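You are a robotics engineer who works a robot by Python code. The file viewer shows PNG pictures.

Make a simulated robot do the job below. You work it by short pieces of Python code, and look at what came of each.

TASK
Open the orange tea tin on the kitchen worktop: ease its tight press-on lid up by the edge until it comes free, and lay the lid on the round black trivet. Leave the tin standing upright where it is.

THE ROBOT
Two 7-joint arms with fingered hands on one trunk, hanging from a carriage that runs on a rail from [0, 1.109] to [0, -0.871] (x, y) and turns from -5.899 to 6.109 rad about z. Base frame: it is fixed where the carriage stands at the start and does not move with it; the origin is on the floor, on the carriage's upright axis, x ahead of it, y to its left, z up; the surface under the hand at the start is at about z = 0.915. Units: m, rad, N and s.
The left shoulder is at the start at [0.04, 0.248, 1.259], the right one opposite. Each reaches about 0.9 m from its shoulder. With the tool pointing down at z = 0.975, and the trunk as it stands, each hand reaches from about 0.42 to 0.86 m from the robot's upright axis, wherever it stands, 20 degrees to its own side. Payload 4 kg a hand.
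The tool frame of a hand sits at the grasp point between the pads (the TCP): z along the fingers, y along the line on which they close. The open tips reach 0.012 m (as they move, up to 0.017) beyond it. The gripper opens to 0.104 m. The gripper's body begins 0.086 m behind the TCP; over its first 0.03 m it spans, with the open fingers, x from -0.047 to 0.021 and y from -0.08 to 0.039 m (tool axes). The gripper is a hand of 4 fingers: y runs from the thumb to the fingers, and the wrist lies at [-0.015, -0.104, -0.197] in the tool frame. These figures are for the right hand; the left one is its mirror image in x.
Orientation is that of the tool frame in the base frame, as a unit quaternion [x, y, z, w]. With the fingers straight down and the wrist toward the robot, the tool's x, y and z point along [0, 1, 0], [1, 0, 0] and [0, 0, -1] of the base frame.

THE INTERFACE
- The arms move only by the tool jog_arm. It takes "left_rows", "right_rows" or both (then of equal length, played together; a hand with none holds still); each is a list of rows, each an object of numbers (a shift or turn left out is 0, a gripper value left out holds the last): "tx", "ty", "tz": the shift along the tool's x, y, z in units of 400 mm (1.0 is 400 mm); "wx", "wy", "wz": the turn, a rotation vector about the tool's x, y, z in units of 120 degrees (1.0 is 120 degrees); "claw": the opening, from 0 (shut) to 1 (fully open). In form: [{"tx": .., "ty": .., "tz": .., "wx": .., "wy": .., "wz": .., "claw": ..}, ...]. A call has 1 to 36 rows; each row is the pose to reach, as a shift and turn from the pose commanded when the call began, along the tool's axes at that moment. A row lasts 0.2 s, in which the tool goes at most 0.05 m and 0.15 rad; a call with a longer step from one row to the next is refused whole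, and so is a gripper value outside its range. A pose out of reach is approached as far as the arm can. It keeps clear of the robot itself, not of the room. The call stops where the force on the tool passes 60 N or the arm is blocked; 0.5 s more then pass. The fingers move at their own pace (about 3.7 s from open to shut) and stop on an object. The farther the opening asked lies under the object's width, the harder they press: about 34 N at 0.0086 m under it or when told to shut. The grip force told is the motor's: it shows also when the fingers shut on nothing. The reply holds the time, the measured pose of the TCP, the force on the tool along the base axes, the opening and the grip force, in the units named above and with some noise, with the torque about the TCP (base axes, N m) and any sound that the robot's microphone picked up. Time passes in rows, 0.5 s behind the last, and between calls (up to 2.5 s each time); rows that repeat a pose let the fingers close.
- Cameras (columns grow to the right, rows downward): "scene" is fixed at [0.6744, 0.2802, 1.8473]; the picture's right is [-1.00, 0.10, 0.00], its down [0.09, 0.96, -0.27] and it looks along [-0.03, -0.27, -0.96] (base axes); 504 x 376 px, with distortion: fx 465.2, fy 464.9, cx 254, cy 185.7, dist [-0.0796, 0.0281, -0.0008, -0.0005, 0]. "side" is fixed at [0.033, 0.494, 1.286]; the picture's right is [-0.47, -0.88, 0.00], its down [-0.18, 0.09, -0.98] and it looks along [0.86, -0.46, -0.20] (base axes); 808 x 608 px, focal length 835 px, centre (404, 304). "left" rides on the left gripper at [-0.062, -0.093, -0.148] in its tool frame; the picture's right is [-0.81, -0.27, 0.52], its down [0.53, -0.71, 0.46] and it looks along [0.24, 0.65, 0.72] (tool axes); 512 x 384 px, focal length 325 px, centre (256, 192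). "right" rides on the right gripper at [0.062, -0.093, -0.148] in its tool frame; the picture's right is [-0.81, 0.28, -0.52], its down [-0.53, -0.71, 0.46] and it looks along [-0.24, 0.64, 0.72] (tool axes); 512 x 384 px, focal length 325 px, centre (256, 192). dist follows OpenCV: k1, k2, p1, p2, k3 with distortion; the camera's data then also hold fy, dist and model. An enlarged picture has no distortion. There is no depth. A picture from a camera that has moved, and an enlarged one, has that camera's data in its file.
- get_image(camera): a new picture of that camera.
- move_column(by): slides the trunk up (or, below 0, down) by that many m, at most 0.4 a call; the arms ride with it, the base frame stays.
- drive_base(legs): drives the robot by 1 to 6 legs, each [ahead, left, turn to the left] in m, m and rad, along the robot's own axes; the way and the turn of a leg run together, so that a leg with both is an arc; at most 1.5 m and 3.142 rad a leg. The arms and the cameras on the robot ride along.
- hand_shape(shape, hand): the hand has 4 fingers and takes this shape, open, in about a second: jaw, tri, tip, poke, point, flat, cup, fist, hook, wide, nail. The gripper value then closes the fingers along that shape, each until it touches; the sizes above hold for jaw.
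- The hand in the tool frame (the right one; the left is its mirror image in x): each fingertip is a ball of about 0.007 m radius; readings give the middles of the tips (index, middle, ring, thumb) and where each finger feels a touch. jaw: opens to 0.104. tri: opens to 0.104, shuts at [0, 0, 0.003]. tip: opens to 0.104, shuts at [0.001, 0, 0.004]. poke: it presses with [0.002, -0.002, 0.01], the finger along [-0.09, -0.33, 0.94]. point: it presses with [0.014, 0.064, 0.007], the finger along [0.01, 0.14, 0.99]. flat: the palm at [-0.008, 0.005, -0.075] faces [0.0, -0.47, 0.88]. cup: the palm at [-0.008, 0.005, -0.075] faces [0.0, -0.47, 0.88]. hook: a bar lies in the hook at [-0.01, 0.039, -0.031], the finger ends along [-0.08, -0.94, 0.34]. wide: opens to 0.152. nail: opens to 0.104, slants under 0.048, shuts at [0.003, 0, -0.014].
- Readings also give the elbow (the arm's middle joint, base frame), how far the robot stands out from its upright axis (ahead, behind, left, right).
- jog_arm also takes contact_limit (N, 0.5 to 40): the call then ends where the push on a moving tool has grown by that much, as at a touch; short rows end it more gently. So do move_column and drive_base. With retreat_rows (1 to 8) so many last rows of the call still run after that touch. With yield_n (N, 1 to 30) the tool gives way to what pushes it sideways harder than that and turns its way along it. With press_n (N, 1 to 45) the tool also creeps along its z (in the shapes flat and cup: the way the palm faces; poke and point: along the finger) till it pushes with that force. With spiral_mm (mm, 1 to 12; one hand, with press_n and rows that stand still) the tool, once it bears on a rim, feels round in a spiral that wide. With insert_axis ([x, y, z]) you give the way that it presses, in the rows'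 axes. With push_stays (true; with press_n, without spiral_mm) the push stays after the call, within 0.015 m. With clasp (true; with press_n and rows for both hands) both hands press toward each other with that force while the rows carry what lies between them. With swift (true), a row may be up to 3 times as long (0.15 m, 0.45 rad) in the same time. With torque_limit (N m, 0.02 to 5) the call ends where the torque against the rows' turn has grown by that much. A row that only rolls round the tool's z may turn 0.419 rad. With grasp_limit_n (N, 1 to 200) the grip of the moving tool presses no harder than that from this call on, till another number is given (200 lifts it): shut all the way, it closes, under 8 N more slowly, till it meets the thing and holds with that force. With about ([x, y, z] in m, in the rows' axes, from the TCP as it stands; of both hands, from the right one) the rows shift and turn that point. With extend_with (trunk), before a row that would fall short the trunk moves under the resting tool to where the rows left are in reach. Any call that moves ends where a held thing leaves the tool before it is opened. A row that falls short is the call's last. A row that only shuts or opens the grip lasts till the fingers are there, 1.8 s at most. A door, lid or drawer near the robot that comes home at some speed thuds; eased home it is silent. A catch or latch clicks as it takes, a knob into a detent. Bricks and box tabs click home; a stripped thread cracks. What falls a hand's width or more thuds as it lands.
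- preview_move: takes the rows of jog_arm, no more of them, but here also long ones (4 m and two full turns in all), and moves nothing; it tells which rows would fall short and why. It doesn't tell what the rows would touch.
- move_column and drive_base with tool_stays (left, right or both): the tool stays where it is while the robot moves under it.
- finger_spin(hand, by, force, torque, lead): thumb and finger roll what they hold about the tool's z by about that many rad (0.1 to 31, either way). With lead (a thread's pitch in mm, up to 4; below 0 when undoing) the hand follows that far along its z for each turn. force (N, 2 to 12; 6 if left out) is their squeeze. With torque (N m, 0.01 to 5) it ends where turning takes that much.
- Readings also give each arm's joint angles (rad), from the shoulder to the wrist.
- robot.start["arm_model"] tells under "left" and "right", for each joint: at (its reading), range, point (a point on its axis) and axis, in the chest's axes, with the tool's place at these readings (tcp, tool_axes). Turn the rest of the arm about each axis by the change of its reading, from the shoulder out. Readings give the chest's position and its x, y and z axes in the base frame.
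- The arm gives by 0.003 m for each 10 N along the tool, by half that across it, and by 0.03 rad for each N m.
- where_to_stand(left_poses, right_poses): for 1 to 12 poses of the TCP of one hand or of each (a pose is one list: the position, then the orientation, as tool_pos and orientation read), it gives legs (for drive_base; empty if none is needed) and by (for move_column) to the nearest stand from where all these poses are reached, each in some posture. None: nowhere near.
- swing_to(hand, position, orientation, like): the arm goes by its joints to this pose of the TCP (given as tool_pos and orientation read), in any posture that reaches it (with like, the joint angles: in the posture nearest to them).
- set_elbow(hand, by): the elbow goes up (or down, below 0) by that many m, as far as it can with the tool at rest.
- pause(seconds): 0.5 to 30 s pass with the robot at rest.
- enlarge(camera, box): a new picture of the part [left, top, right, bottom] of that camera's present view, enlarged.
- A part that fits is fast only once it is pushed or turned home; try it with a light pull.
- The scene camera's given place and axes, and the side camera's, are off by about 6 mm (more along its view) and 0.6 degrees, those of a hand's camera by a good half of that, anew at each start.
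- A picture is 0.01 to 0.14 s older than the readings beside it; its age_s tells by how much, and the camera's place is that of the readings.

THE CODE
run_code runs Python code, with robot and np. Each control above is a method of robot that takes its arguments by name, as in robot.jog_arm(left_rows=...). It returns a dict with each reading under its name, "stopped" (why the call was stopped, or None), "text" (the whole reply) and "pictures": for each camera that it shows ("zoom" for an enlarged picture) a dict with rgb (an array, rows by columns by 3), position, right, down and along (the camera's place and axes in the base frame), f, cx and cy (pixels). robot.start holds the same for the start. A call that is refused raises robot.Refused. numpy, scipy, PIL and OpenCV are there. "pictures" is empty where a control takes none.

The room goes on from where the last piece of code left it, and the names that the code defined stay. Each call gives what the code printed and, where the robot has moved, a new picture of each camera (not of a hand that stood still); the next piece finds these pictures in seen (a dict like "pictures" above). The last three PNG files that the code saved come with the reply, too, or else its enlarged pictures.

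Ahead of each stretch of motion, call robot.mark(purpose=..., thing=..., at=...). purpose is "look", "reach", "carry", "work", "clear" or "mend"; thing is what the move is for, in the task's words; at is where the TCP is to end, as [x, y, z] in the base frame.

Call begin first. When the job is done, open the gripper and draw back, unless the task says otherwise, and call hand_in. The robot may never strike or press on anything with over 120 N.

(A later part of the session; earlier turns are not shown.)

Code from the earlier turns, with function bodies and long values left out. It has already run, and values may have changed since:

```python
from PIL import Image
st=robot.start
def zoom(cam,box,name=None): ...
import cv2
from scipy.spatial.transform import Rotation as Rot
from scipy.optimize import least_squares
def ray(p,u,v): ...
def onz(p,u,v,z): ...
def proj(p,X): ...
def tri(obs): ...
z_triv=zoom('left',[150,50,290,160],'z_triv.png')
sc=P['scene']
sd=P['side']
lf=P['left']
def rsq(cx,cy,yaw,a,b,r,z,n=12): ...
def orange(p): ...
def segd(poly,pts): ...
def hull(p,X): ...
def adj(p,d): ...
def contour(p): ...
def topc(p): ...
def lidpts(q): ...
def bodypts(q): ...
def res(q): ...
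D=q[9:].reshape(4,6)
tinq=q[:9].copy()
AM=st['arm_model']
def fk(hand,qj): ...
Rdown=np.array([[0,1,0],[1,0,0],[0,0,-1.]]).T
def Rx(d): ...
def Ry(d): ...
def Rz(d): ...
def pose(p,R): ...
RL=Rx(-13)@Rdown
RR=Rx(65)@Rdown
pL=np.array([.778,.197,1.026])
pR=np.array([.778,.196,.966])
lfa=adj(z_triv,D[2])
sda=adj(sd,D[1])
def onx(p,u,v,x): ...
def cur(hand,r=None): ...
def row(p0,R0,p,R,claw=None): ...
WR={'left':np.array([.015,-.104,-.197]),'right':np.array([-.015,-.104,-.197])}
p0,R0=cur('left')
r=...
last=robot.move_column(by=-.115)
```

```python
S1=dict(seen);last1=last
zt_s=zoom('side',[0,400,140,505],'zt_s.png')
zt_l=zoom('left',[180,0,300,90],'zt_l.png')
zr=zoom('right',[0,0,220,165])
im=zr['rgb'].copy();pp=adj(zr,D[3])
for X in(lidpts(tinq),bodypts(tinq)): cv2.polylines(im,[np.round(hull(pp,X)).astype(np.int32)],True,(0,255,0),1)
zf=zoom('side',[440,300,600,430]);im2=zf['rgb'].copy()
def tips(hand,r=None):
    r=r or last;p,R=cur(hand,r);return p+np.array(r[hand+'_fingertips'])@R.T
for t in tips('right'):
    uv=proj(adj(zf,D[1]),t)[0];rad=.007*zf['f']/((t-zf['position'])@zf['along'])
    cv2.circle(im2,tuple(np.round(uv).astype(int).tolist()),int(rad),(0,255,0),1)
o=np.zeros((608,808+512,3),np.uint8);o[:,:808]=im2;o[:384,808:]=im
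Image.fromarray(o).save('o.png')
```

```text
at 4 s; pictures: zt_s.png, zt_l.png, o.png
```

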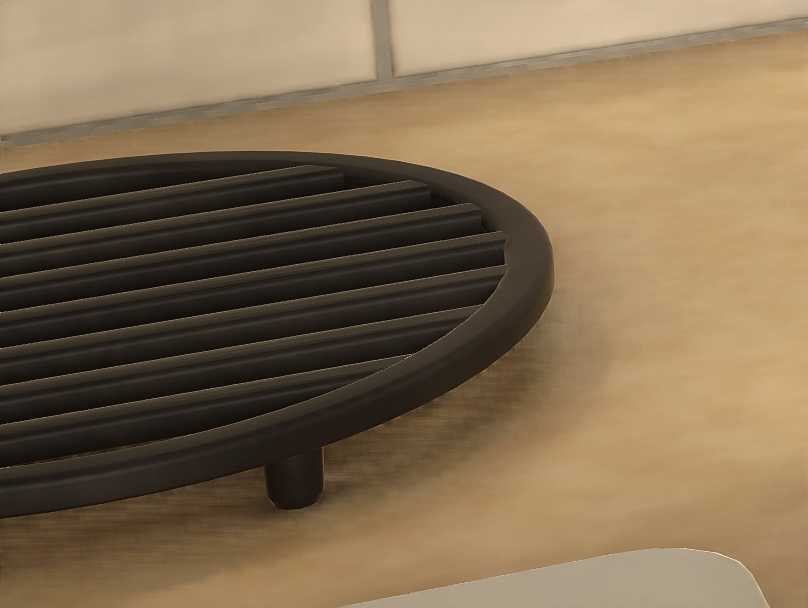

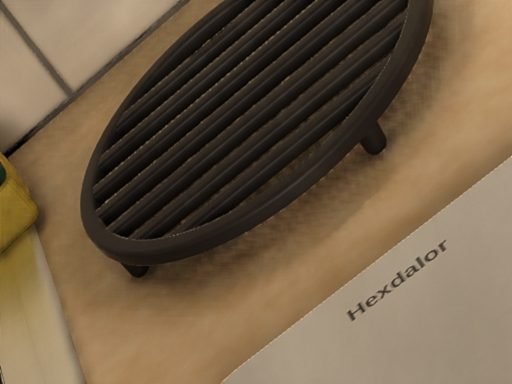

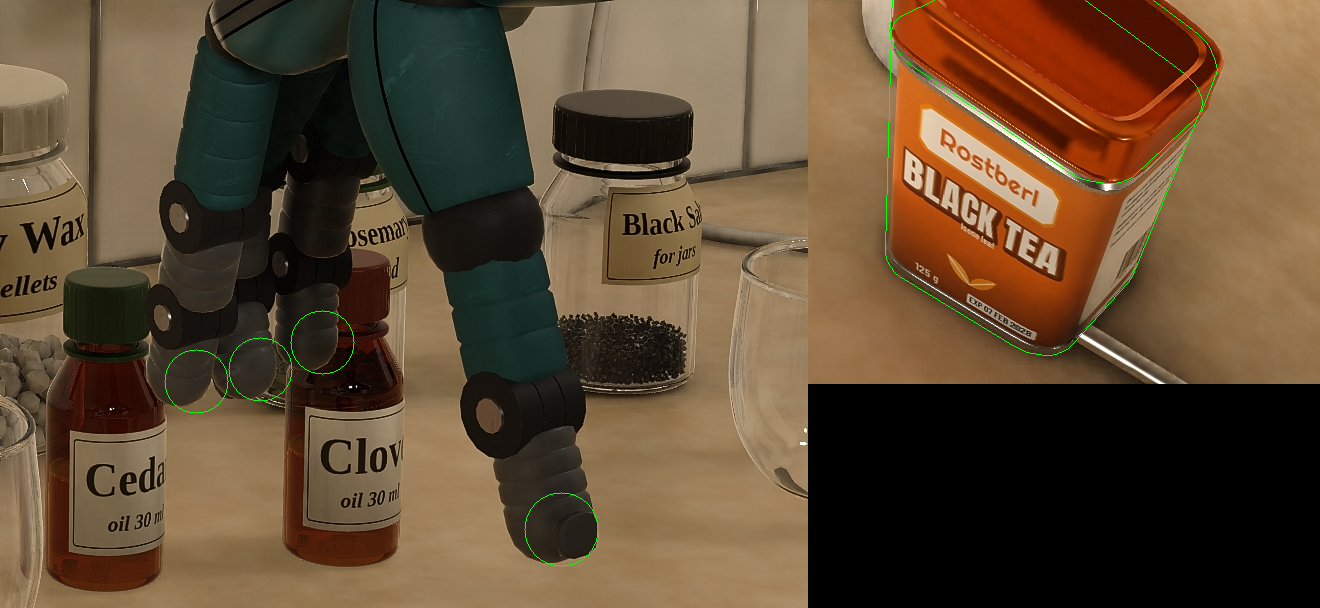

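```python
def circ(cx,cy,R,z,n=90):
    t=np.linspace(0,2*np.pi,n,endpoint=False);return np.c_[cx+R*np.cos(t),cy+R*np.sin(t),np.full(n,z)]
def trv(q):
    cx,cy,R,z=q;return np.vstack([circ(cx,cy,R-.002,z),circ(cx,cy,R,z-.002),circ(cx,cy,R,z-.006),circ(cx,cy,R-.002,z-.008)])
ob=[(adj(zt_s,D[1]),[(0,174),(120,155),(250,151),(400,163),(500,192),(553,255),(540,318),(480,373),(400,420),(200,482),(0,518)],5),
(adj(zt_l,D[2]),[(227,0),(150,67),(100,135),(81,200),(95,247),(140,265),(220,248),(300,200),(400,90),(432,15)],2),
(adj(z_triv,D[2]),[(320,83),(373,135),(139,250),(200,142),(340,225),(260,296),(355,97),(270,94),(155,198)],2)]
f=least_squares(lambda q:np.concatenate([segd(hull(p,trv(q)),np.array(u,float))/s for p,u,s in ob]),[1.03,.464,.09,.935],x_scale=.01)
print(f.x,np.round(f.fun,1));trq=f.x
print('foot',tri([(ob[0][0],295,499),(ob[1][0],376,148),(ob[2][0],333,249)]))
from scipy.interpolate import CubicSpline
from scipy.spatial.transform import Slerp
def ease(n):
    t=np.arange(1,n+1)/n;return .5*t+.5*(3*t**2-2*t**3)
def bez(ps,t):
    ps=[np.array(p,float) for p in ps]
    while len(ps)>1: ps=[a*(1-t)+b*t for a,b in zip(ps[:-1],ps[1:])]
    return ps[0]
def path(hand,via,R1,n,claw=None,start=None,rfrac=1.):
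    p0,R0=start or cur(hand);sl=Slerp([0,1],Rot.from_matrix([R0,R1]))
    return [row(p0,R0,bez([p0]+via,t),sl(min(1,t/rfrac)).as_matrix(),claw) for t in ease(n)]
rowsR=path('right',[[.76,.06,1.04],[.778,.135,.994]],RR,14,1.)
rowsL=path('left',[[.70,.32,1.085],[.778,.212,1.075]],RL,14,1.)
print(robot.preview_move(left_rows=rowsL,right_rows=rowsR)['text'])
```

```text
[1.02882059 0.46397809 0.09017764 0.93349722] [ 0.5  1.   0.4  0.1  0.4 -0.4 -0.3 -0.6 -0.1 -1.1 -1.1 -1.5 -0.3  0.2
 -0.5  0.2  0.4  1.4  1.8  0.5  0.3  0.6  0.3 -0.6 -0.3 -0.8 -1.9  0.3
 -0.1  0.4]
foot (array([0.95610212, 0.43125677, 0.91385918]), [0.0006384111225146135, 0.0009055051290942829, 0.00029820136908963055])
every row is in reach
left fingertips at the last pose, as now bent (base frame): [[0.836, 0.205, 1.072], [0.837, 0.222, 1.067], [0.838, 0.239, 1.067], [0.719, 0.211, 1.072]]
right fingertips at the last pose, as now bent (base frame): [[0.837, 0.14, 0.998], [0.838, 0.133, 0.982], [0.838, 0.122, 0.968], [0.72, 0.136, 0.993]]
at 4 s; pictures: scene, side
```

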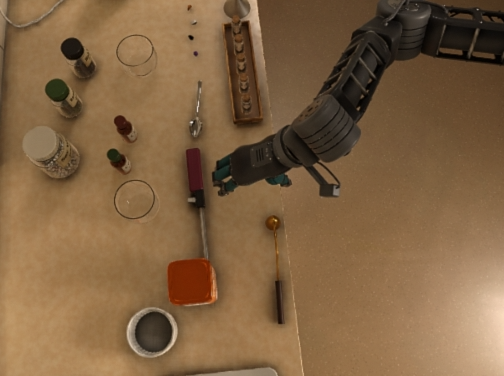

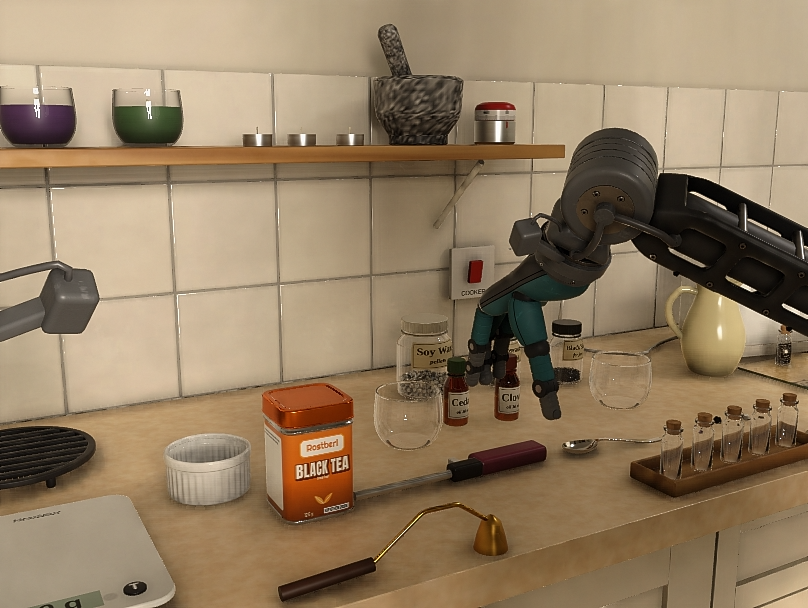

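```python
robot.mark(purpose="reach",thing="orange tea tin",at=[.778,.194,.966])
last=robot.jog_arm(left_rows=rowsL,right_rows=rowsR);print(last['text'])
```

```text
clock: 6.7
left_tool_pos: [0.7772, 0.213, 1.0743]
left_orientation: [0.702, 0.703, -0.081, 0.078]
left_wrist_force: [-0.8, 0.4, 0.5]
left_moment: [0.01, 0.02, 0.02]
left_opening: 0.1037
left_gripper_force: 0.1
left_shape: jaw
left_fingertips: [[-0.0061, 0.0584, 0.0018], [0.0106, 0.0591, 0.0035], [0.0279, 0.0598, 0.0007], [0.0001, -0.0586, 0.0016]]
left_joint angles: [1.454, 0.049, -0.635, 0.717, 0.648, -1.351, 0.471]
left_elbow: [0.3659, 0.3815, 1.128]
right_tool_pos: [0.7794, 0.1348, 0.9931]
right_orientation: [0.597, 0.595, 0.382, -0.379]
right_wrist_force: [0.5, 0.3, -0.2]
right_moment: [0.01, 0.02, 0.03]
right_opening: 0.1035
right_gripper_force: 0.1
right_shape: jaw
right_fingertips: [[0.0061, 0.0579, 0.0034], [-0.011, 0.0588, 0.0034], [-0.0276, 0.0593, -0.0003], [-0.0001, -0.0586, 0.0027]]
right_joint angles: [1.075, 0.14, -0.569, 0.84, -1.782, 0.78, -2.669]
right_elbow: [0.3379, -0.1423, 1.0139]
left joints allow a turn about the tool's z of: [0.698, -0.524]
right joints allow a turn about the tool's z of: [0.873, -0.175]
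trunk travel left (down, up): [-0.427, 0.336]
robot x, y, heading: [0.0006, 0.1303, -0.004]
stands out: [0.855, 0.094, 0.324, 0.353]
chest position: [-0.0002, 0.1333, 1.1454]
chest axes: [[1.0, 0.0001, 0.0], [-0.0001, 1.0, -0.0001], [0.0, 0.0001, 1.0]]
at 7 s; pictures: scene, right, left, side
```

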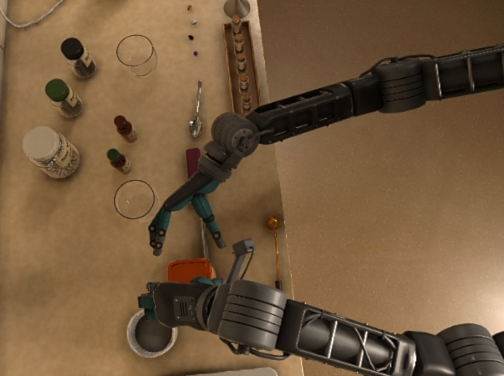

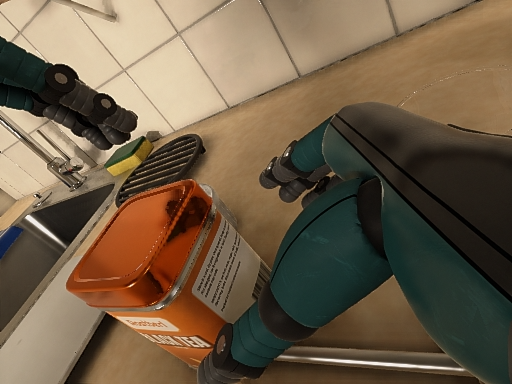

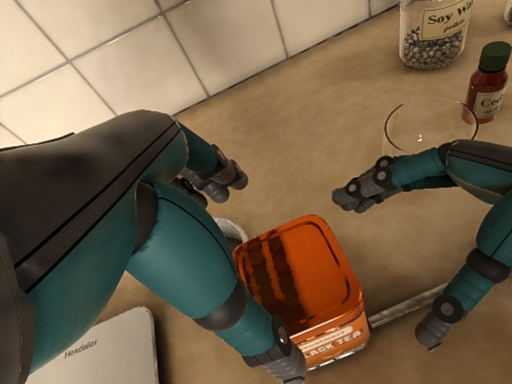

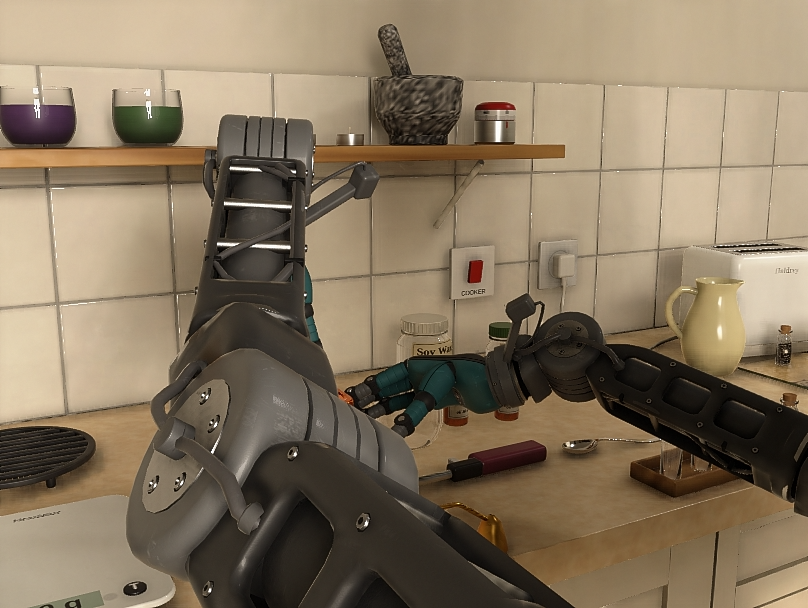

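```python
S2=dict(seen);last2=last
def overlay(p,d,extra=(),scale=2,r=None,tin=True):
    pp=adj(p,d);im=cv2.resize(p['rgb'],None,fx=scale,fy=scale,interpolation=cv2.INTER_CUBIC)
    for X in ([lidpts(tinq),bodypts(tinq)] if tin else [])+list(extra):
        if ((X-pp['position'])@pp['along']).min()>.01: cv2.polylines(im,[np.round(hull(pp,X)*scale).astype(np.int32)],True,(0,255,0),1)
    for h in('left','right'):
        for t in tips(h,r):
            z=(t-pp['position'])@pp['along']
            if z<.02:continue
            uv=proj(pp,t)[0]*scale;cv2.circle(im,tuple(np.round(uv).astype(int).tolist()),int(.007*pp['f']/z*scale),(255,255,0),1)
    return im
Image.fromarray(overlay(seen['right'],D[3],[trv(trq)])).save('or.png')
Image.fromarray(overlay(seen['left'],D[2])).save('ol.png')
zs=zoom('scene',[120,180,280,340]);Image.fromarray(overlay(zs,D[0])).save('os.png')
```

```text
at 7 s; pictures: or.png, ol.png, os.png
```

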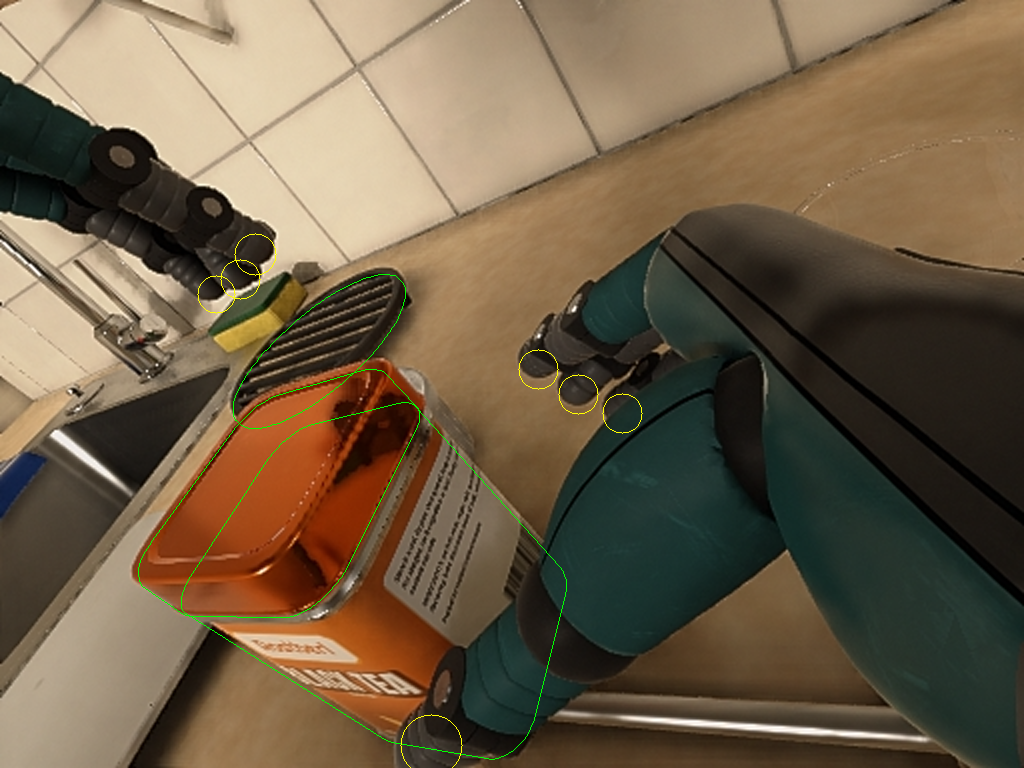

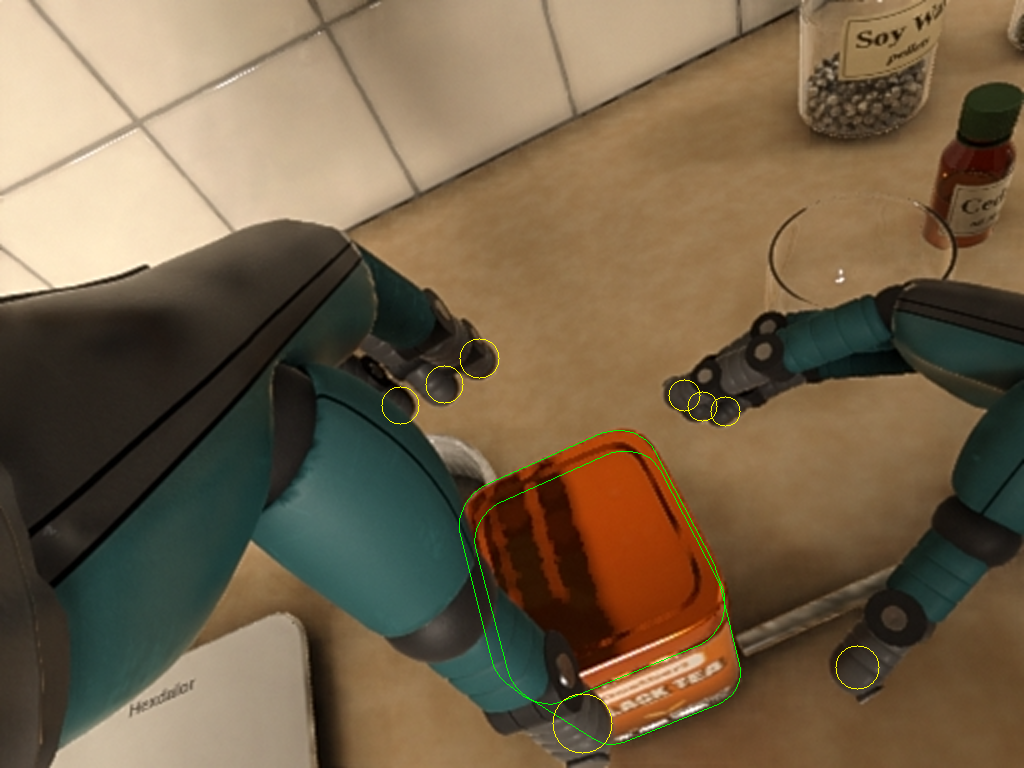

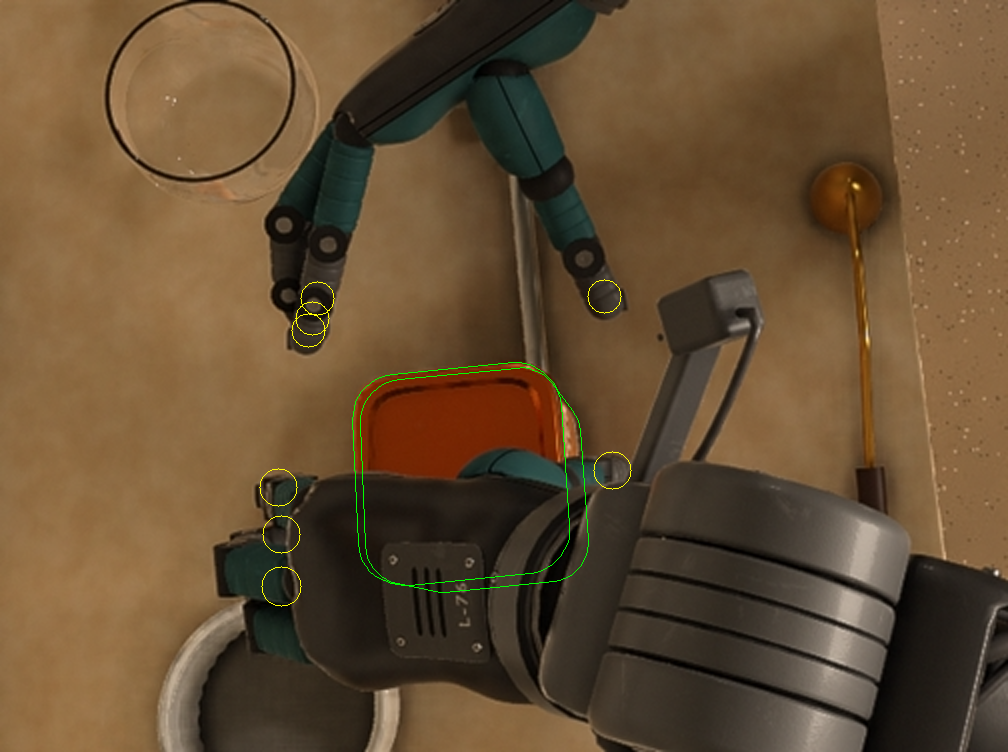

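```python
cmd={'right':(np.array([.778,.135,.994]),RR),'left':(np.array([.778,.212,1.075]),RL)}
pR=np.array([.7775,.194,.966])
rows=path('right',[pR],RR,6,1.,start=cmd['right'])
for k,c in zip(range(6),(1,1,1,.97,.94,.90)): rows[k]['claw']=c
rows+=[dict(rows[-1],claw=0.)]
robot.mark(purpose="reach",thing="orange tea tin",at=pR.tolist())
last=robot.jog_arm(right_rows=rows,grasp_limit_n=28);cmd['right']=(pR,RR);print(last['text']);print(tips('right').round(4))
```

```text
clock: 10.1
left_tool_pos: [0.7762, 0.2119, 1.0743]
left_orientation: [0.702, 0.703, -0.08, 0.079]
left_wrist_force: [0.7, 0.7, -0.6]
left_moment: [-0.01, 0.03, 0.02]
left_opening: 0.1037
left_gripper_force: 0.2
left_shape: jaw
left_fingertips: [[-0.0061, 0.0584, 0.0018], [0.0106, 0.0591, 0.0035], [0.0279, 0.0598, 0.0007], [0.0001, -0.0586, 0.0016]]
left_joint angles: [1.452, 0.051, -0.635, 0.723, 0.646, -1.351, 0.473]
left_elbow: [0.3656, 0.3795, 1.1291]
right_tool_pos: [0.7786, 0.1936, 0.9645]
right_orientation: [0.597, 0.595, 0.382, -0.379]
right_wrist_force: [0.2, -0.1, -0.4]
right_moment: [-0.02, -0.09, -0.02]
right_opening: 0.0721
right_gripper_force: 28.1
right_shape: jaw
right_fingertips: [[0.0046, 0.0439, 0.0063], [-0.0113, 0.0424, 0.0036], [-0.0273, 0.0418, -0.0007], [0.0014, -0.0398, 0.0042]]
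right_touch: [[0.0067, 0.038, -0.0126], [-0.0111, 0.0381, 0.0033], [-0.0271, 0.0372, 0.0006], [0.0015, -0.036, 0.0031]]
right_joint angles: [1.086, 0.026, -0.611, 0.728, -1.796, 0.681, -2.697]
right_elbow: [0.3365, -0.1052, 1.0149]
right joints allow a turn about the tool's z of: [0.873, 0.0]
trunk travel left (down, up): [-0.427, 0.336]
robot x, y, heading: [0.0006, 0.1303, -0.004]
stands out: [0.854, 0.094, 0.325, 0.317]
chest position: [-0.0002, 0.1334, 1.1454]
chest axes: [[1.0, 0.0001, 0.0], [-0.0001, 1.0, 0.0], [0.0, 0.0, 1.0]]
[[0.8225 0.201  0.9661]
 [0.821  0.1919 0.9528]
 [0.8204 0.1813 0.9401]
 [0.7388 0.1982 0.9639]]
at 10 s; pictures: scene, right, side
```

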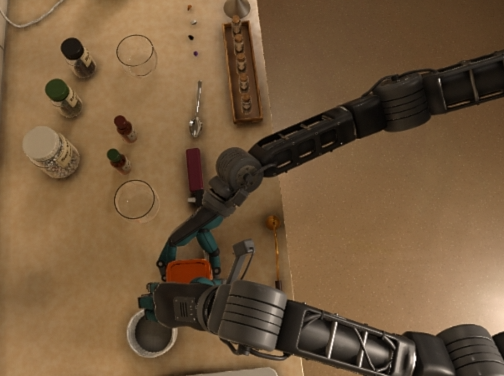

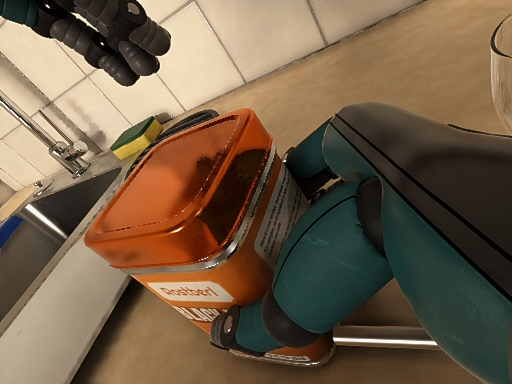

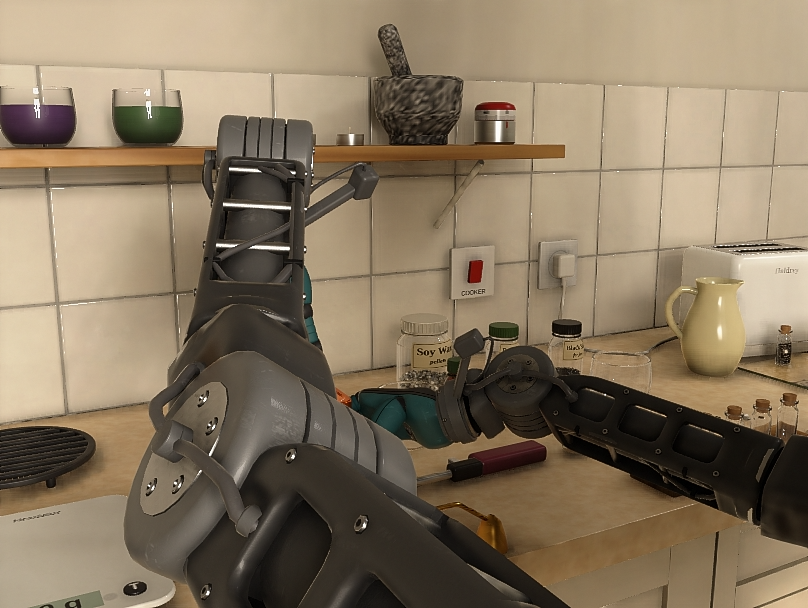

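```python
RL2=Ry(-1)@Rx(-17)@Rdown;pL=np.array([.780,.197,1.0265])
print(RL2@WR['left'])
rows=path('left',[pL],RL2,6,1.,start=cmd['left'])
for k,c in zip(range(6),(1,.97,.94,.91,.88,.88)): rows[k]['claw']=c
pv=robot.preview_move(left_rows=rows);print(pv['text'])
if 'every row' in pv['text']:
    robot.mark(purpose="reach",thing="lid of the tea tin",at=pL.tolist())
    last=robot.jog_arm(left_rows=rows);cmd['left']=(pL,RL2);print(last['text']);print(tips('left').round(4))
    pr=robot.get_image(camera='right')['pictures']['right']
    Image.fromarray(overlay(pr,D[3])).save('or.png')
```

```text
[-0.10719552  0.0719418   0.18216339]
every row is in reach
left fingertips at the last pose, as now bent (base frame): [[0.838, 0.19, 1.025], [0.839, 0.206, 1.019], [0.84, 0.224, 1.018], [0.721, 0.196, 1.022]]
clock: 11.8
left_tool_pos: [0.7813, 0.1986, 1.0314]
left_orientation: [0.7, 0.699, -0.095, 0.113]
left_wrist_force: [-3.9, 3.9, 10.3]
left_moment: [0.01, 0.07, 0.04]
left_opening: 0.0923
left_gripper_force: 9.2
left_shape: jaw
left_fingertips: [[-0.0058, 0.0451, 0.0061], [0.0112, 0.048, 0.0034], [0.0268, 0.05, -0.0003], [0.0001, -0.0461, 0.0047]]
left_touch: [[-0.0051, 0.0409, 0.0064], [0.0107, 0.0411, 0.0043], -, [-0.0001, -0.0417, 0.0046]]
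left_joint angles: [1.328, 0.072, -0.618, 0.824, 0.637, -1.269, 0.52]
left_elbow: [0.3629, 0.3857, 1.0901]
right_tool_pos: [0.7791, 0.1921, 0.9658]
right_orientation: [0.599, 0.595, 0.381, -0.378]
right_wrist_force: [1.5, -2.7, -0.2]
right_moment: [0.01, 0.0, -0.06]
right_opening: 0.0679
right_gripper_force: 28.0
right_shape: jaw
right_fingertips: [[0.0046, 0.0439, 0.0063], [-0.0113, 0.0424, 0.0036], [-0.0268, 0.0423, 0.0001], [0.0014, -0.0398, 0.0042]]
right_touch: [[0.0068, 0.0385, -0.0147], [-0.0108, 0.0386, 0.0036], [-0.0263, 0.0382, 0.0011], [0.0013, -0.0354, 0.003]]
right_joint angles: [1.086, 0.026, -0.611, 0.728, -1.798, 0.679, -2.697]
right_elbow: [0.3365, -0.1052, 1.0149]
left joints allow a turn about the tool's z of: [0.698, -0.698]
trunk travel left (down, up): [-0.427, 0.336]
robot x, y, heading: [0.0006, 0.1303, -0.004]
stands out: [0.853, 0.094, 0.332, 0.317]
chest position: [0.0003, 0.1337, 1.1456]
chest axes: [[1.0, 0.0003, 0.0006], [-0.0003, 1.0, 0.0003], [-0.0006, -0.0003, 1.0]]
[[0.8265 0.1914 1.0284]
 [0.8294 0.2084 1.0261]
 [0.8314 0.2244 1.0252]
 [0.7353 0.1972 1.0257]]
at 12 s; pictures: scene, right, left, side, or.png
```

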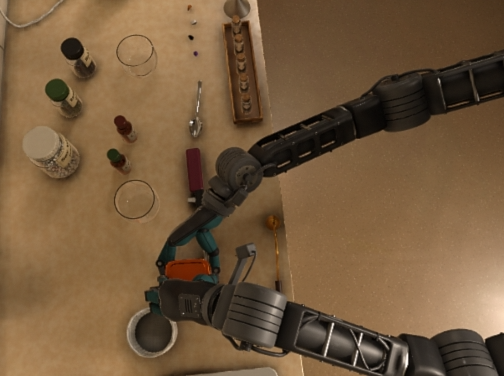

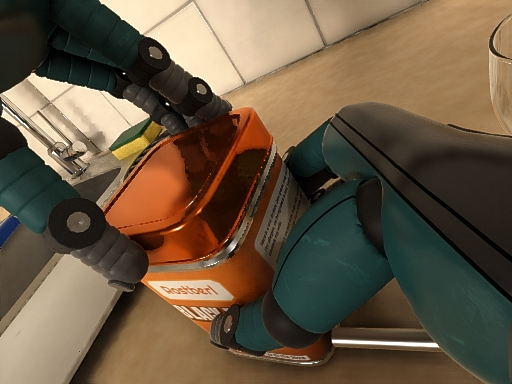

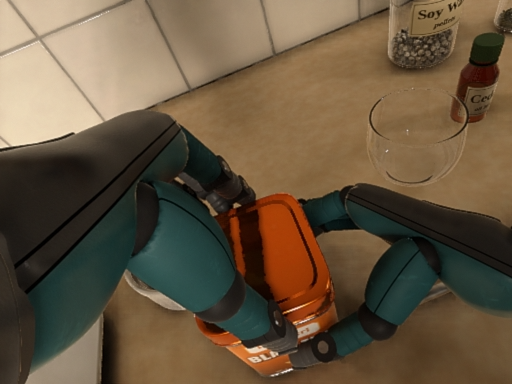

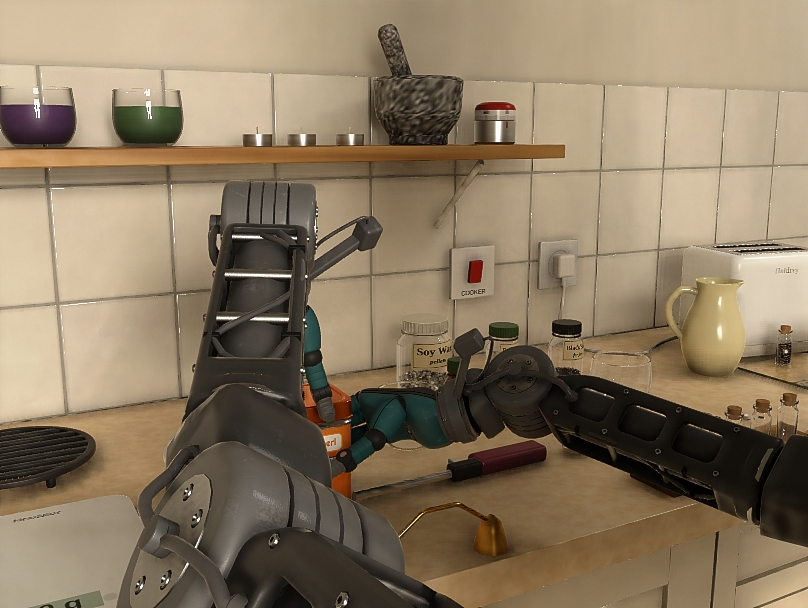

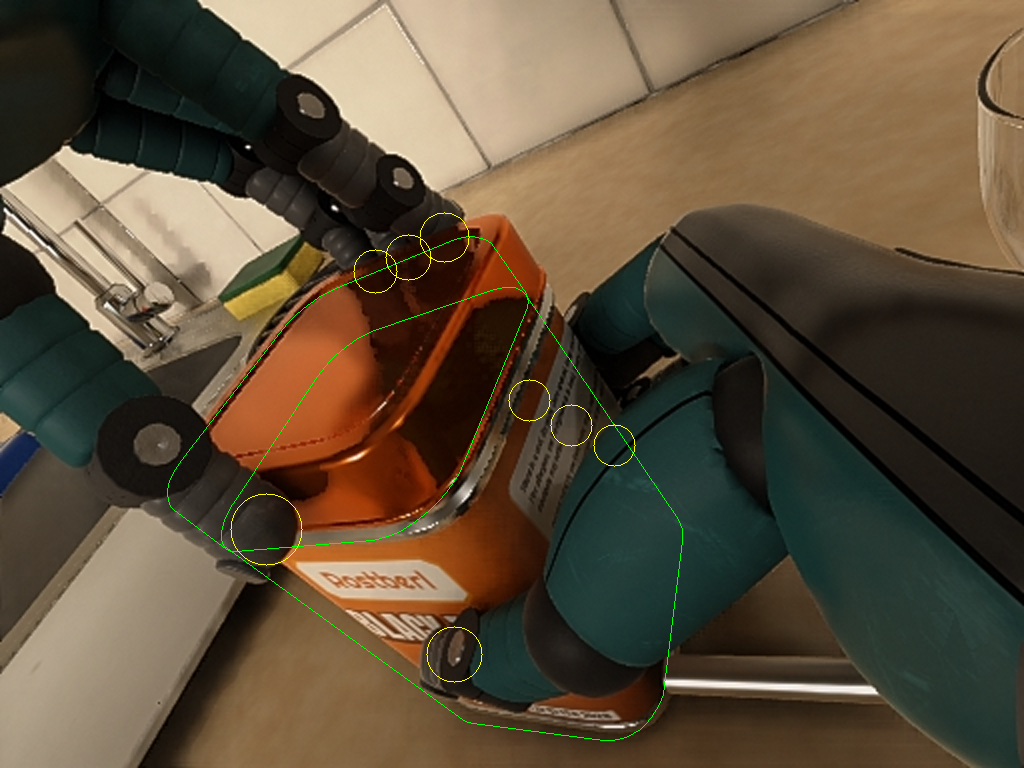

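```python
a=zoom('right',[60,70,320,330],'a.png');b=zoom('left',[170,160,380,384],'b.png');c=zoom('side',[280,360,420,510],'c.png')
```

```text
at 12 s; pictures: a.png, b.png, c.png
```

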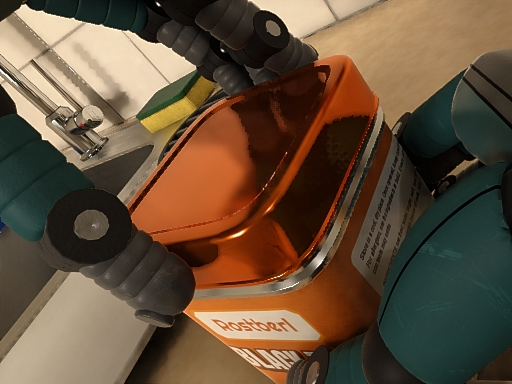

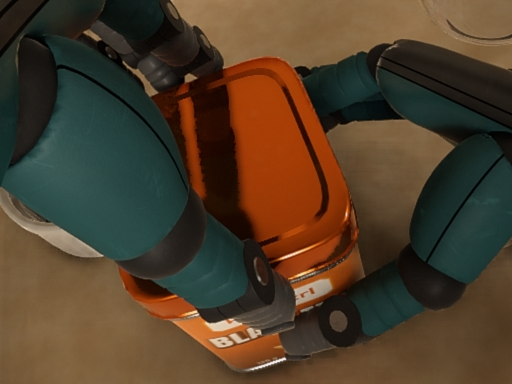

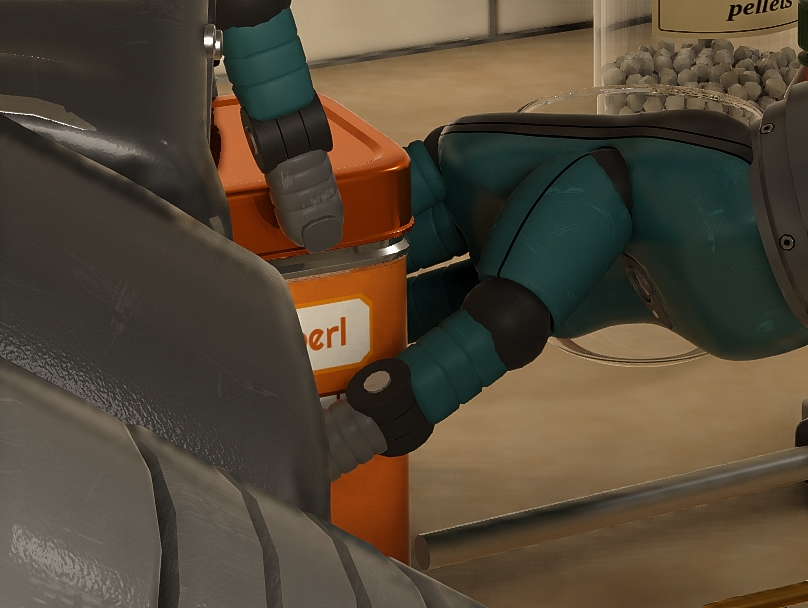

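```python
ob=[(adj(b,D[2]),[(200,76),(240,63),(280,60),(305,88),(330,152),(350,200),(123,290),(145,317)],2),
(adj(c,D[1]),[(340,105),(380,129),(405,149),(412,185),(413,222),(370,241),(280,257)],2)]
def qq(v):
    q=tinq.copy();q[:3]=v;return q
f=least_squares(lambda v:np.concatenate([segd(hull(p,lidpts(qq(v))),np.array(u,float))/s for p,u,s in ob]),tinq[:3],x_scale=.01)
print(f.x,np.round(f.fun,1));tinq0=tinq.copy();tinq=qq(f.x)
Image.fromarray(overlay(b,D[2])).save('ol.png');Image.fromarray(overlay(a,D[3])).save('or.png')
```

```text
[ 0.77942523  0.20313673 -0.04336815] [-1.3 -2.1 -0.7  1.7  0.7  1.5 -1.4  2.4 -1.   1.1  0.5 -1.3 -1.5 -2.8
 -1.9]
at 12 s; pictures: ol.png, or.png
```

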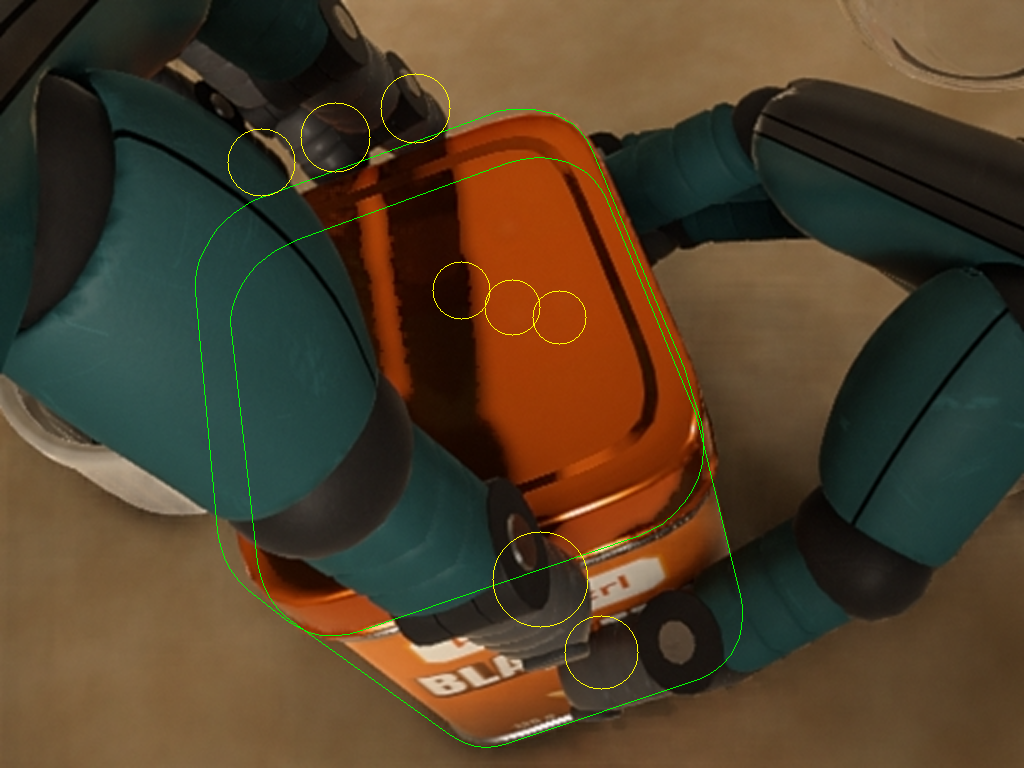

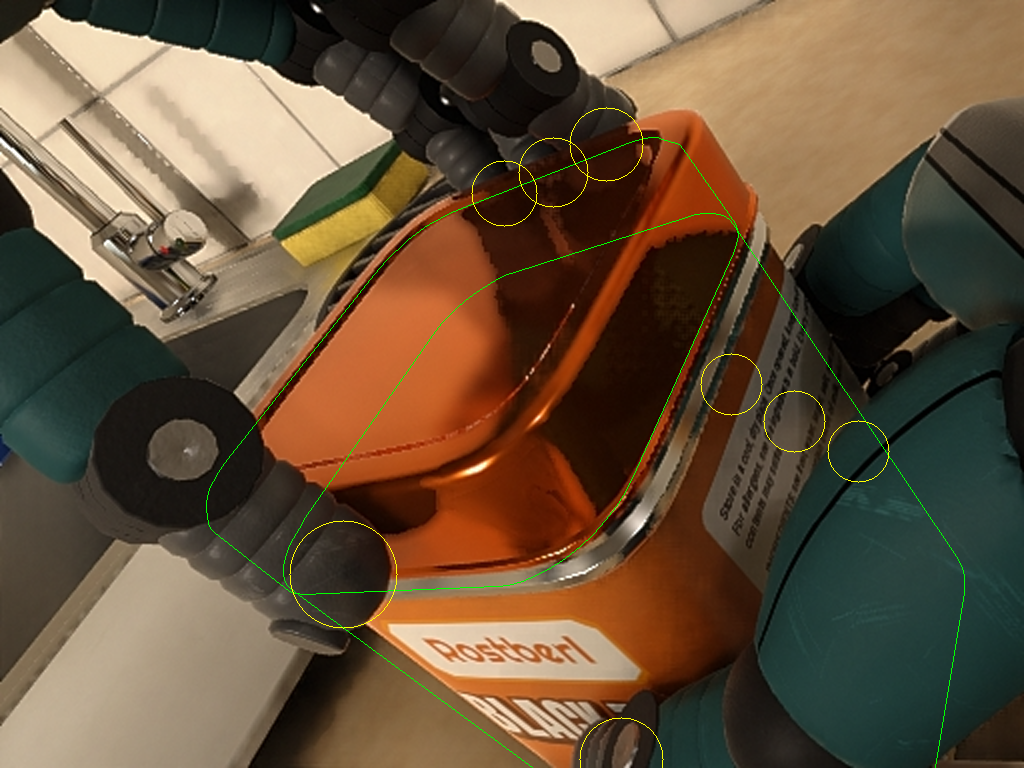

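```python
def brief(r=None):
    r=r or last
    print('t',r['clock'],'stopped',r['stopped'],{k:v for k,v in r.items() if 'sound' in k or 'heard' in k or 'mean' in k})
    for h in('left','right'):
        p,R=cur(h,r)
        print(' ',h,p,'dp',(p-cmd[h][0]).round(4),'drot',np.degrees(Rot.from_matrix(R@cmd[h][1].T).as_rotvec()).round(1),'F',r[h+'_wrist_force'],'M',r[h+'_moment'],'open',r[h+'_opening'],'grip',r[h+'_gripper_force'])
        print('    tipz',tips(h,r)[:,2].round(4),'touch',r.get(h+'_touch'))
pL=np.array([.781,.197,1.026])
robot.mark(purpose="reach",thing="lid of the tea tin",at=pL.tolist())
last=robot.jog_arm(left_rows=[row(*cmd['left'],pL,RL2,.98)]);cmd['left']=(pL,RL2);brief()
tz=tips('left')[:,2]
if 1.018<tz.mean()<1.0235:
    last=robot.jog_arm(left_rows=[dict(claw=0.)],grasp_limit_n=28);brief();print(last['left_fingertips'])
pr=robot.get_image(camera='right')['pictures']['right'];Image.fromarray(pr['rgb']).save('a.png')
c=zoom('side',[280,360,420,510],'c.png')
```

```text
t 12.5 stopped None {}
  left [0.7812 0.198  1.0259] dp [ 0.0002  0.001  -0.0001] drot [ 0.1 -0.3  0.2] F [1.3, 0.2, 2.4] M [-0.04, -0.02, 0.04] open 0.0955 grip 0.1
    tipz [1.0228 1.02   1.0197 1.021 ] touch [[-0.0067, 0.0398, -0.0002], None, None, [-0.0001, -0.0433, -0.0026]]
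  right [0.778  0.1932 0.965 ] dp [ 0.0005 -0.0008 -0.001 ] drot [-0.  -0.1 -0.4] F [-0.3, -1.4, -0.2] M [0.03, -0.03, 0.01] open 0.0682 grip 27.8
    tipz [0.9685 0.9532 0.9395 0.9628] touch [[0.0073, 0.0377, -0.013], [-0.0112, 0.038, 0.0038], [-0.0265, 0.0376, 0.0012], [0.0003, -0.0349, 0.0031]]
t 13.9 stopped None {'left_mean force': [-0.19, 0.0, 0.38], 'right_mean force': [0.35, -0.21, 0.08]}
  left [0.7806 0.1978 1.025 ] dp [-0.0004  0.0008 -0.001 ] drot [ 0.1 -0.3  0.1] F [-1.5, 0.4, 0.5] M [0.0, 0.04, -0.06] open 0.0908 grip 28.2
    tipz [1.0222 1.0184 1.0183 1.0195] touch [[-0.0051, 0.041, -0.0007], [0.0117, 0.041, 0.0035], [0.0261, 0.0406, -0.0002], [-0.0005, -0.0415, -0.0017]]
  right [0.7782 0.193  0.9651] dp [ 0.0007 -0.001  -0.0009] drot [ 0.  -0.  -0.2] F [1.1, -1.1, 0.4] M [0.03, 0.04, 0.02] open 0.0681 grip 27.4
    tipz [0.9685 0.9532 0.9395 0.964 ] touch [[0.0067, 0.038, -0.0126], [-0.011, 0.0383, 0.004], [-0.0271, 0.0382, 0.001], [-0.0004, -0.0358, 0.0031]]
[[-0.0052, 0.046, 0.0056], [0.0116, 0.0445, 0.0044], [0.0267, 0.0465, 0.0], [0.0001, -0.0456, 0.0046]]
at 14 s; pictures: scene, left, side, a.png, c.png
```

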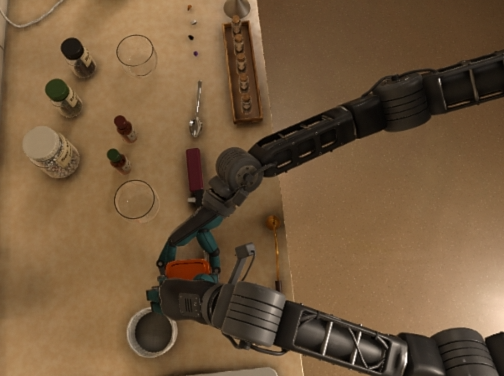

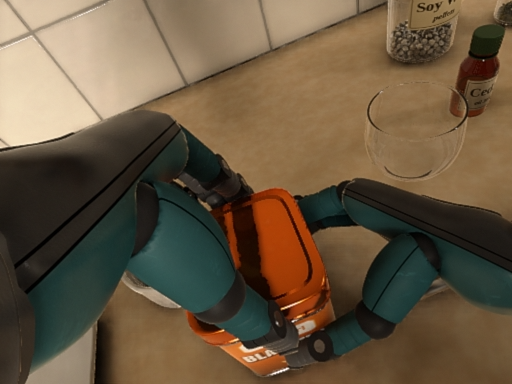

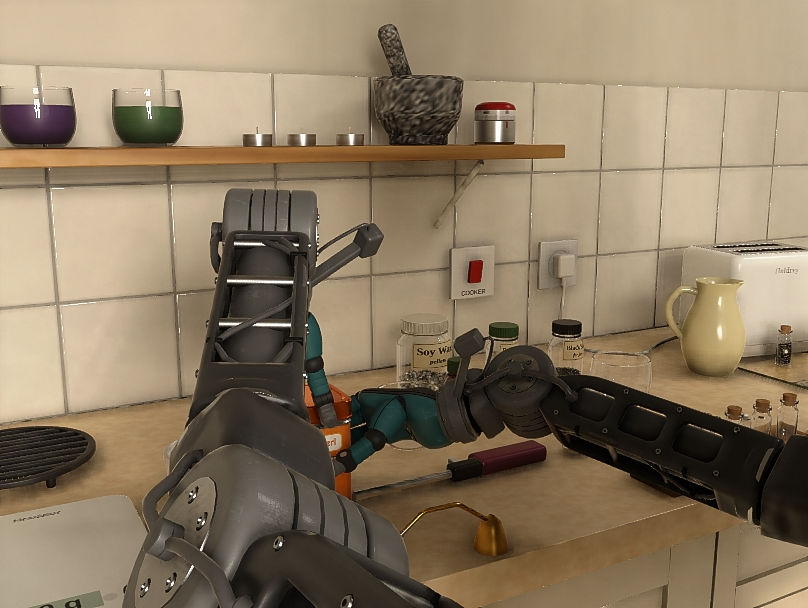

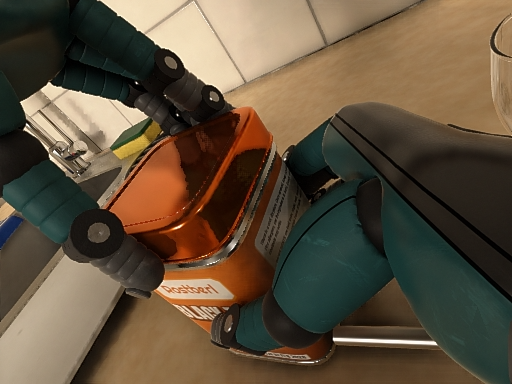

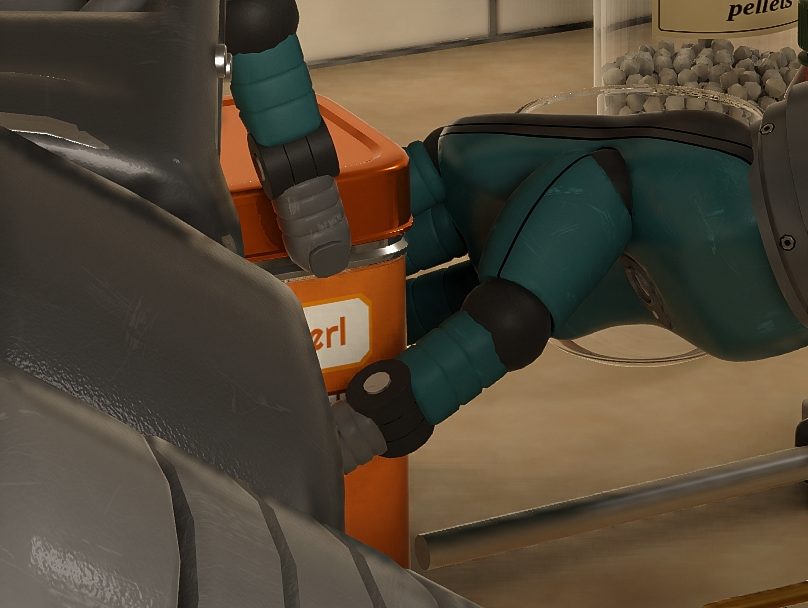

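```python
pL0,RL0=cmd['left'];pR0=cmd['right'][0].copy()
near=np.array([.741,.203,1.022]);W=.078
def lidpose(h_near,h_far):
    Rt=Ry(-np.degrees(np.arctan2(h_far-h_near,W)))
    return near+Rt@(pL0-near)+[0,0,h_near],Rt@RL0
state=[0,0,0]
def work(keys,hold=2):
    global last,state
    rl=[];rr=[];s=np.array(state,float)
    for k,n in keys:
        for t in np.arange(1,n+1)/n:
            v=s+(np.array(k)-s)*t
            rl.append(row(*cmd['left'],*lidpose(v[0],v[1])));rr.append(row(*cmd['right'],pR0-[0,0,v[2]],RR))
        s=np.array(k,float)
    rl+=[rl[-1]]*hold;rr+=[rr[-1]]*hold
    last=robot.jog_arm(left_rows=rl,right_rows=rr)
    state=list(s);cmd['left']=lidpose(s[0],s[1]);cmd['right']=(pR0-[0,0,s[2]],RR);brief()
robot.mark(purpose="work",thing="lid of the tea tin",at=[.781,.197,1.06])
work([((0,.001,.002),2),((.002,.007,.003),6)],hold=1)
print(last['text'])
a=zoom('right',[60,70,320,330],'a.png');c=zoom('side',[280,360,420,510],'c.png')
```

```text
t 15.8 stopped None {'heard': 'pop'}
  left [0.7803 0.1969 1.0291] dp [-0.0004 -0.0001 -0.0015] drot [-0.2  0.2  0.3] F [0.3, 0.0, -0.1] M [0.01, 0.01, -0.04] open 0.0883 grip 28.1
    tipz [1.0289 1.025  1.0247 1.0216] touch [[-0.0055, 0.0412, -0.0014], [0.0114, 0.0408, 0.004], [0.0262, 0.0398, 0.0007], [-0.0005, -0.0416, -0.0018]]
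  right [0.779  0.1945 0.9655] dp [0.0015 0.0005 0.0025] drot [-0.  -0.2 -0.2] F [-0.2, 0.1, 2.3] M [0.02, -0.03, -0.04] open 0.0677 grip 28.1
    tipz [0.9691 0.9538 0.94   0.9644] touch [[0.0085, 0.038, -0.0132], [-0.0111, 0.0377, 0.0043], [-0.0266, 0.0374, 0.0004], [0.0018, -0.0344, 0.0031]]
clock: 15.8
left_tool_pos: [0.7803, 0.1969, 1.0291]
left_orientation: [0.701, 0.696, -0.078, 0.133]
left_wrist_force: [0.3, 0.0, -0.1]
left_moment: [0.01, 0.01, -0.04]
left_opening: 0.0883
left_gripper_force: 28.1
left_shape: jaw
left_fingertips: [[-0.0052, 0.046, 0.0056], [0.0116, 0.0445, 0.0044], [0.0275, 0.046, -0.0001], [-0.0011, -0.046, 0.0044]]
left_touch: [[-0.0055, 0.0412, -0.0014], [0.0114, 0.0408, 0.004], [0.0262, 0.0398, 0.0007], [-0.0005, -0.0416, -0.0018]]
left_joint angles: [1.281, 0.098, -0.623, 0.911, 0.611, -1.243, 0.548]
left_elbow: [0.3562, 0.3933, 1.0741]
right_tool_pos: [0.779, 0.1945, 0.9655]
right_orientation: [0.597, 0.596, 0.382, -0.378]
right_wrist_force: [-0.2, 0.1, 2.3]
right_moment: [0.02, -0.03, -0.04]
right_opening: 0.0677
right_gripper_force: 28.1
right_shape: jaw
right_fingertips: [[0.0068, 0.0441, 0.0066], [-0.0113, 0.0434, 0.0039], [-0.0281, 0.0432, 0.0004], [0.0006, -0.0402, 0.0036]]
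right_touch: [[0.0085, 0.038, -0.0132], [-0.0111, 0.0377, 0.0043], [-0.0266, 0.0374, 0.0004], [0.0018, -0.0344, 0.0031]]
right_joint angles: [1.087, 0.023, -0.609, 0.721, -1.791, 0.679, -2.707]
right_elbow: [0.3395, -0.1044, 1.0148]
left joints allow a turn about the tool's z of: [0.873, -0.873]
right joints allow a turn about the tool's z of: [0.873, 0.0]
trunk travel left (down, up): [-0.427, 0.336]
robot x, y, heading: [0.0006, 0.1303, -0.004]
stands out: [0.85, 0.094, 0.34, 0.317]
chest position: [-0.0, 0.1333, 1.1454]
chest axes: [[1.0, 0.0001, 0.0002], [-0.0001, 1.0, -0.0001], [-0.0002, 0.0001, 1.0]]
heard: pop
at 16 s; pictures: scene, left, side, a.png, c.png
```

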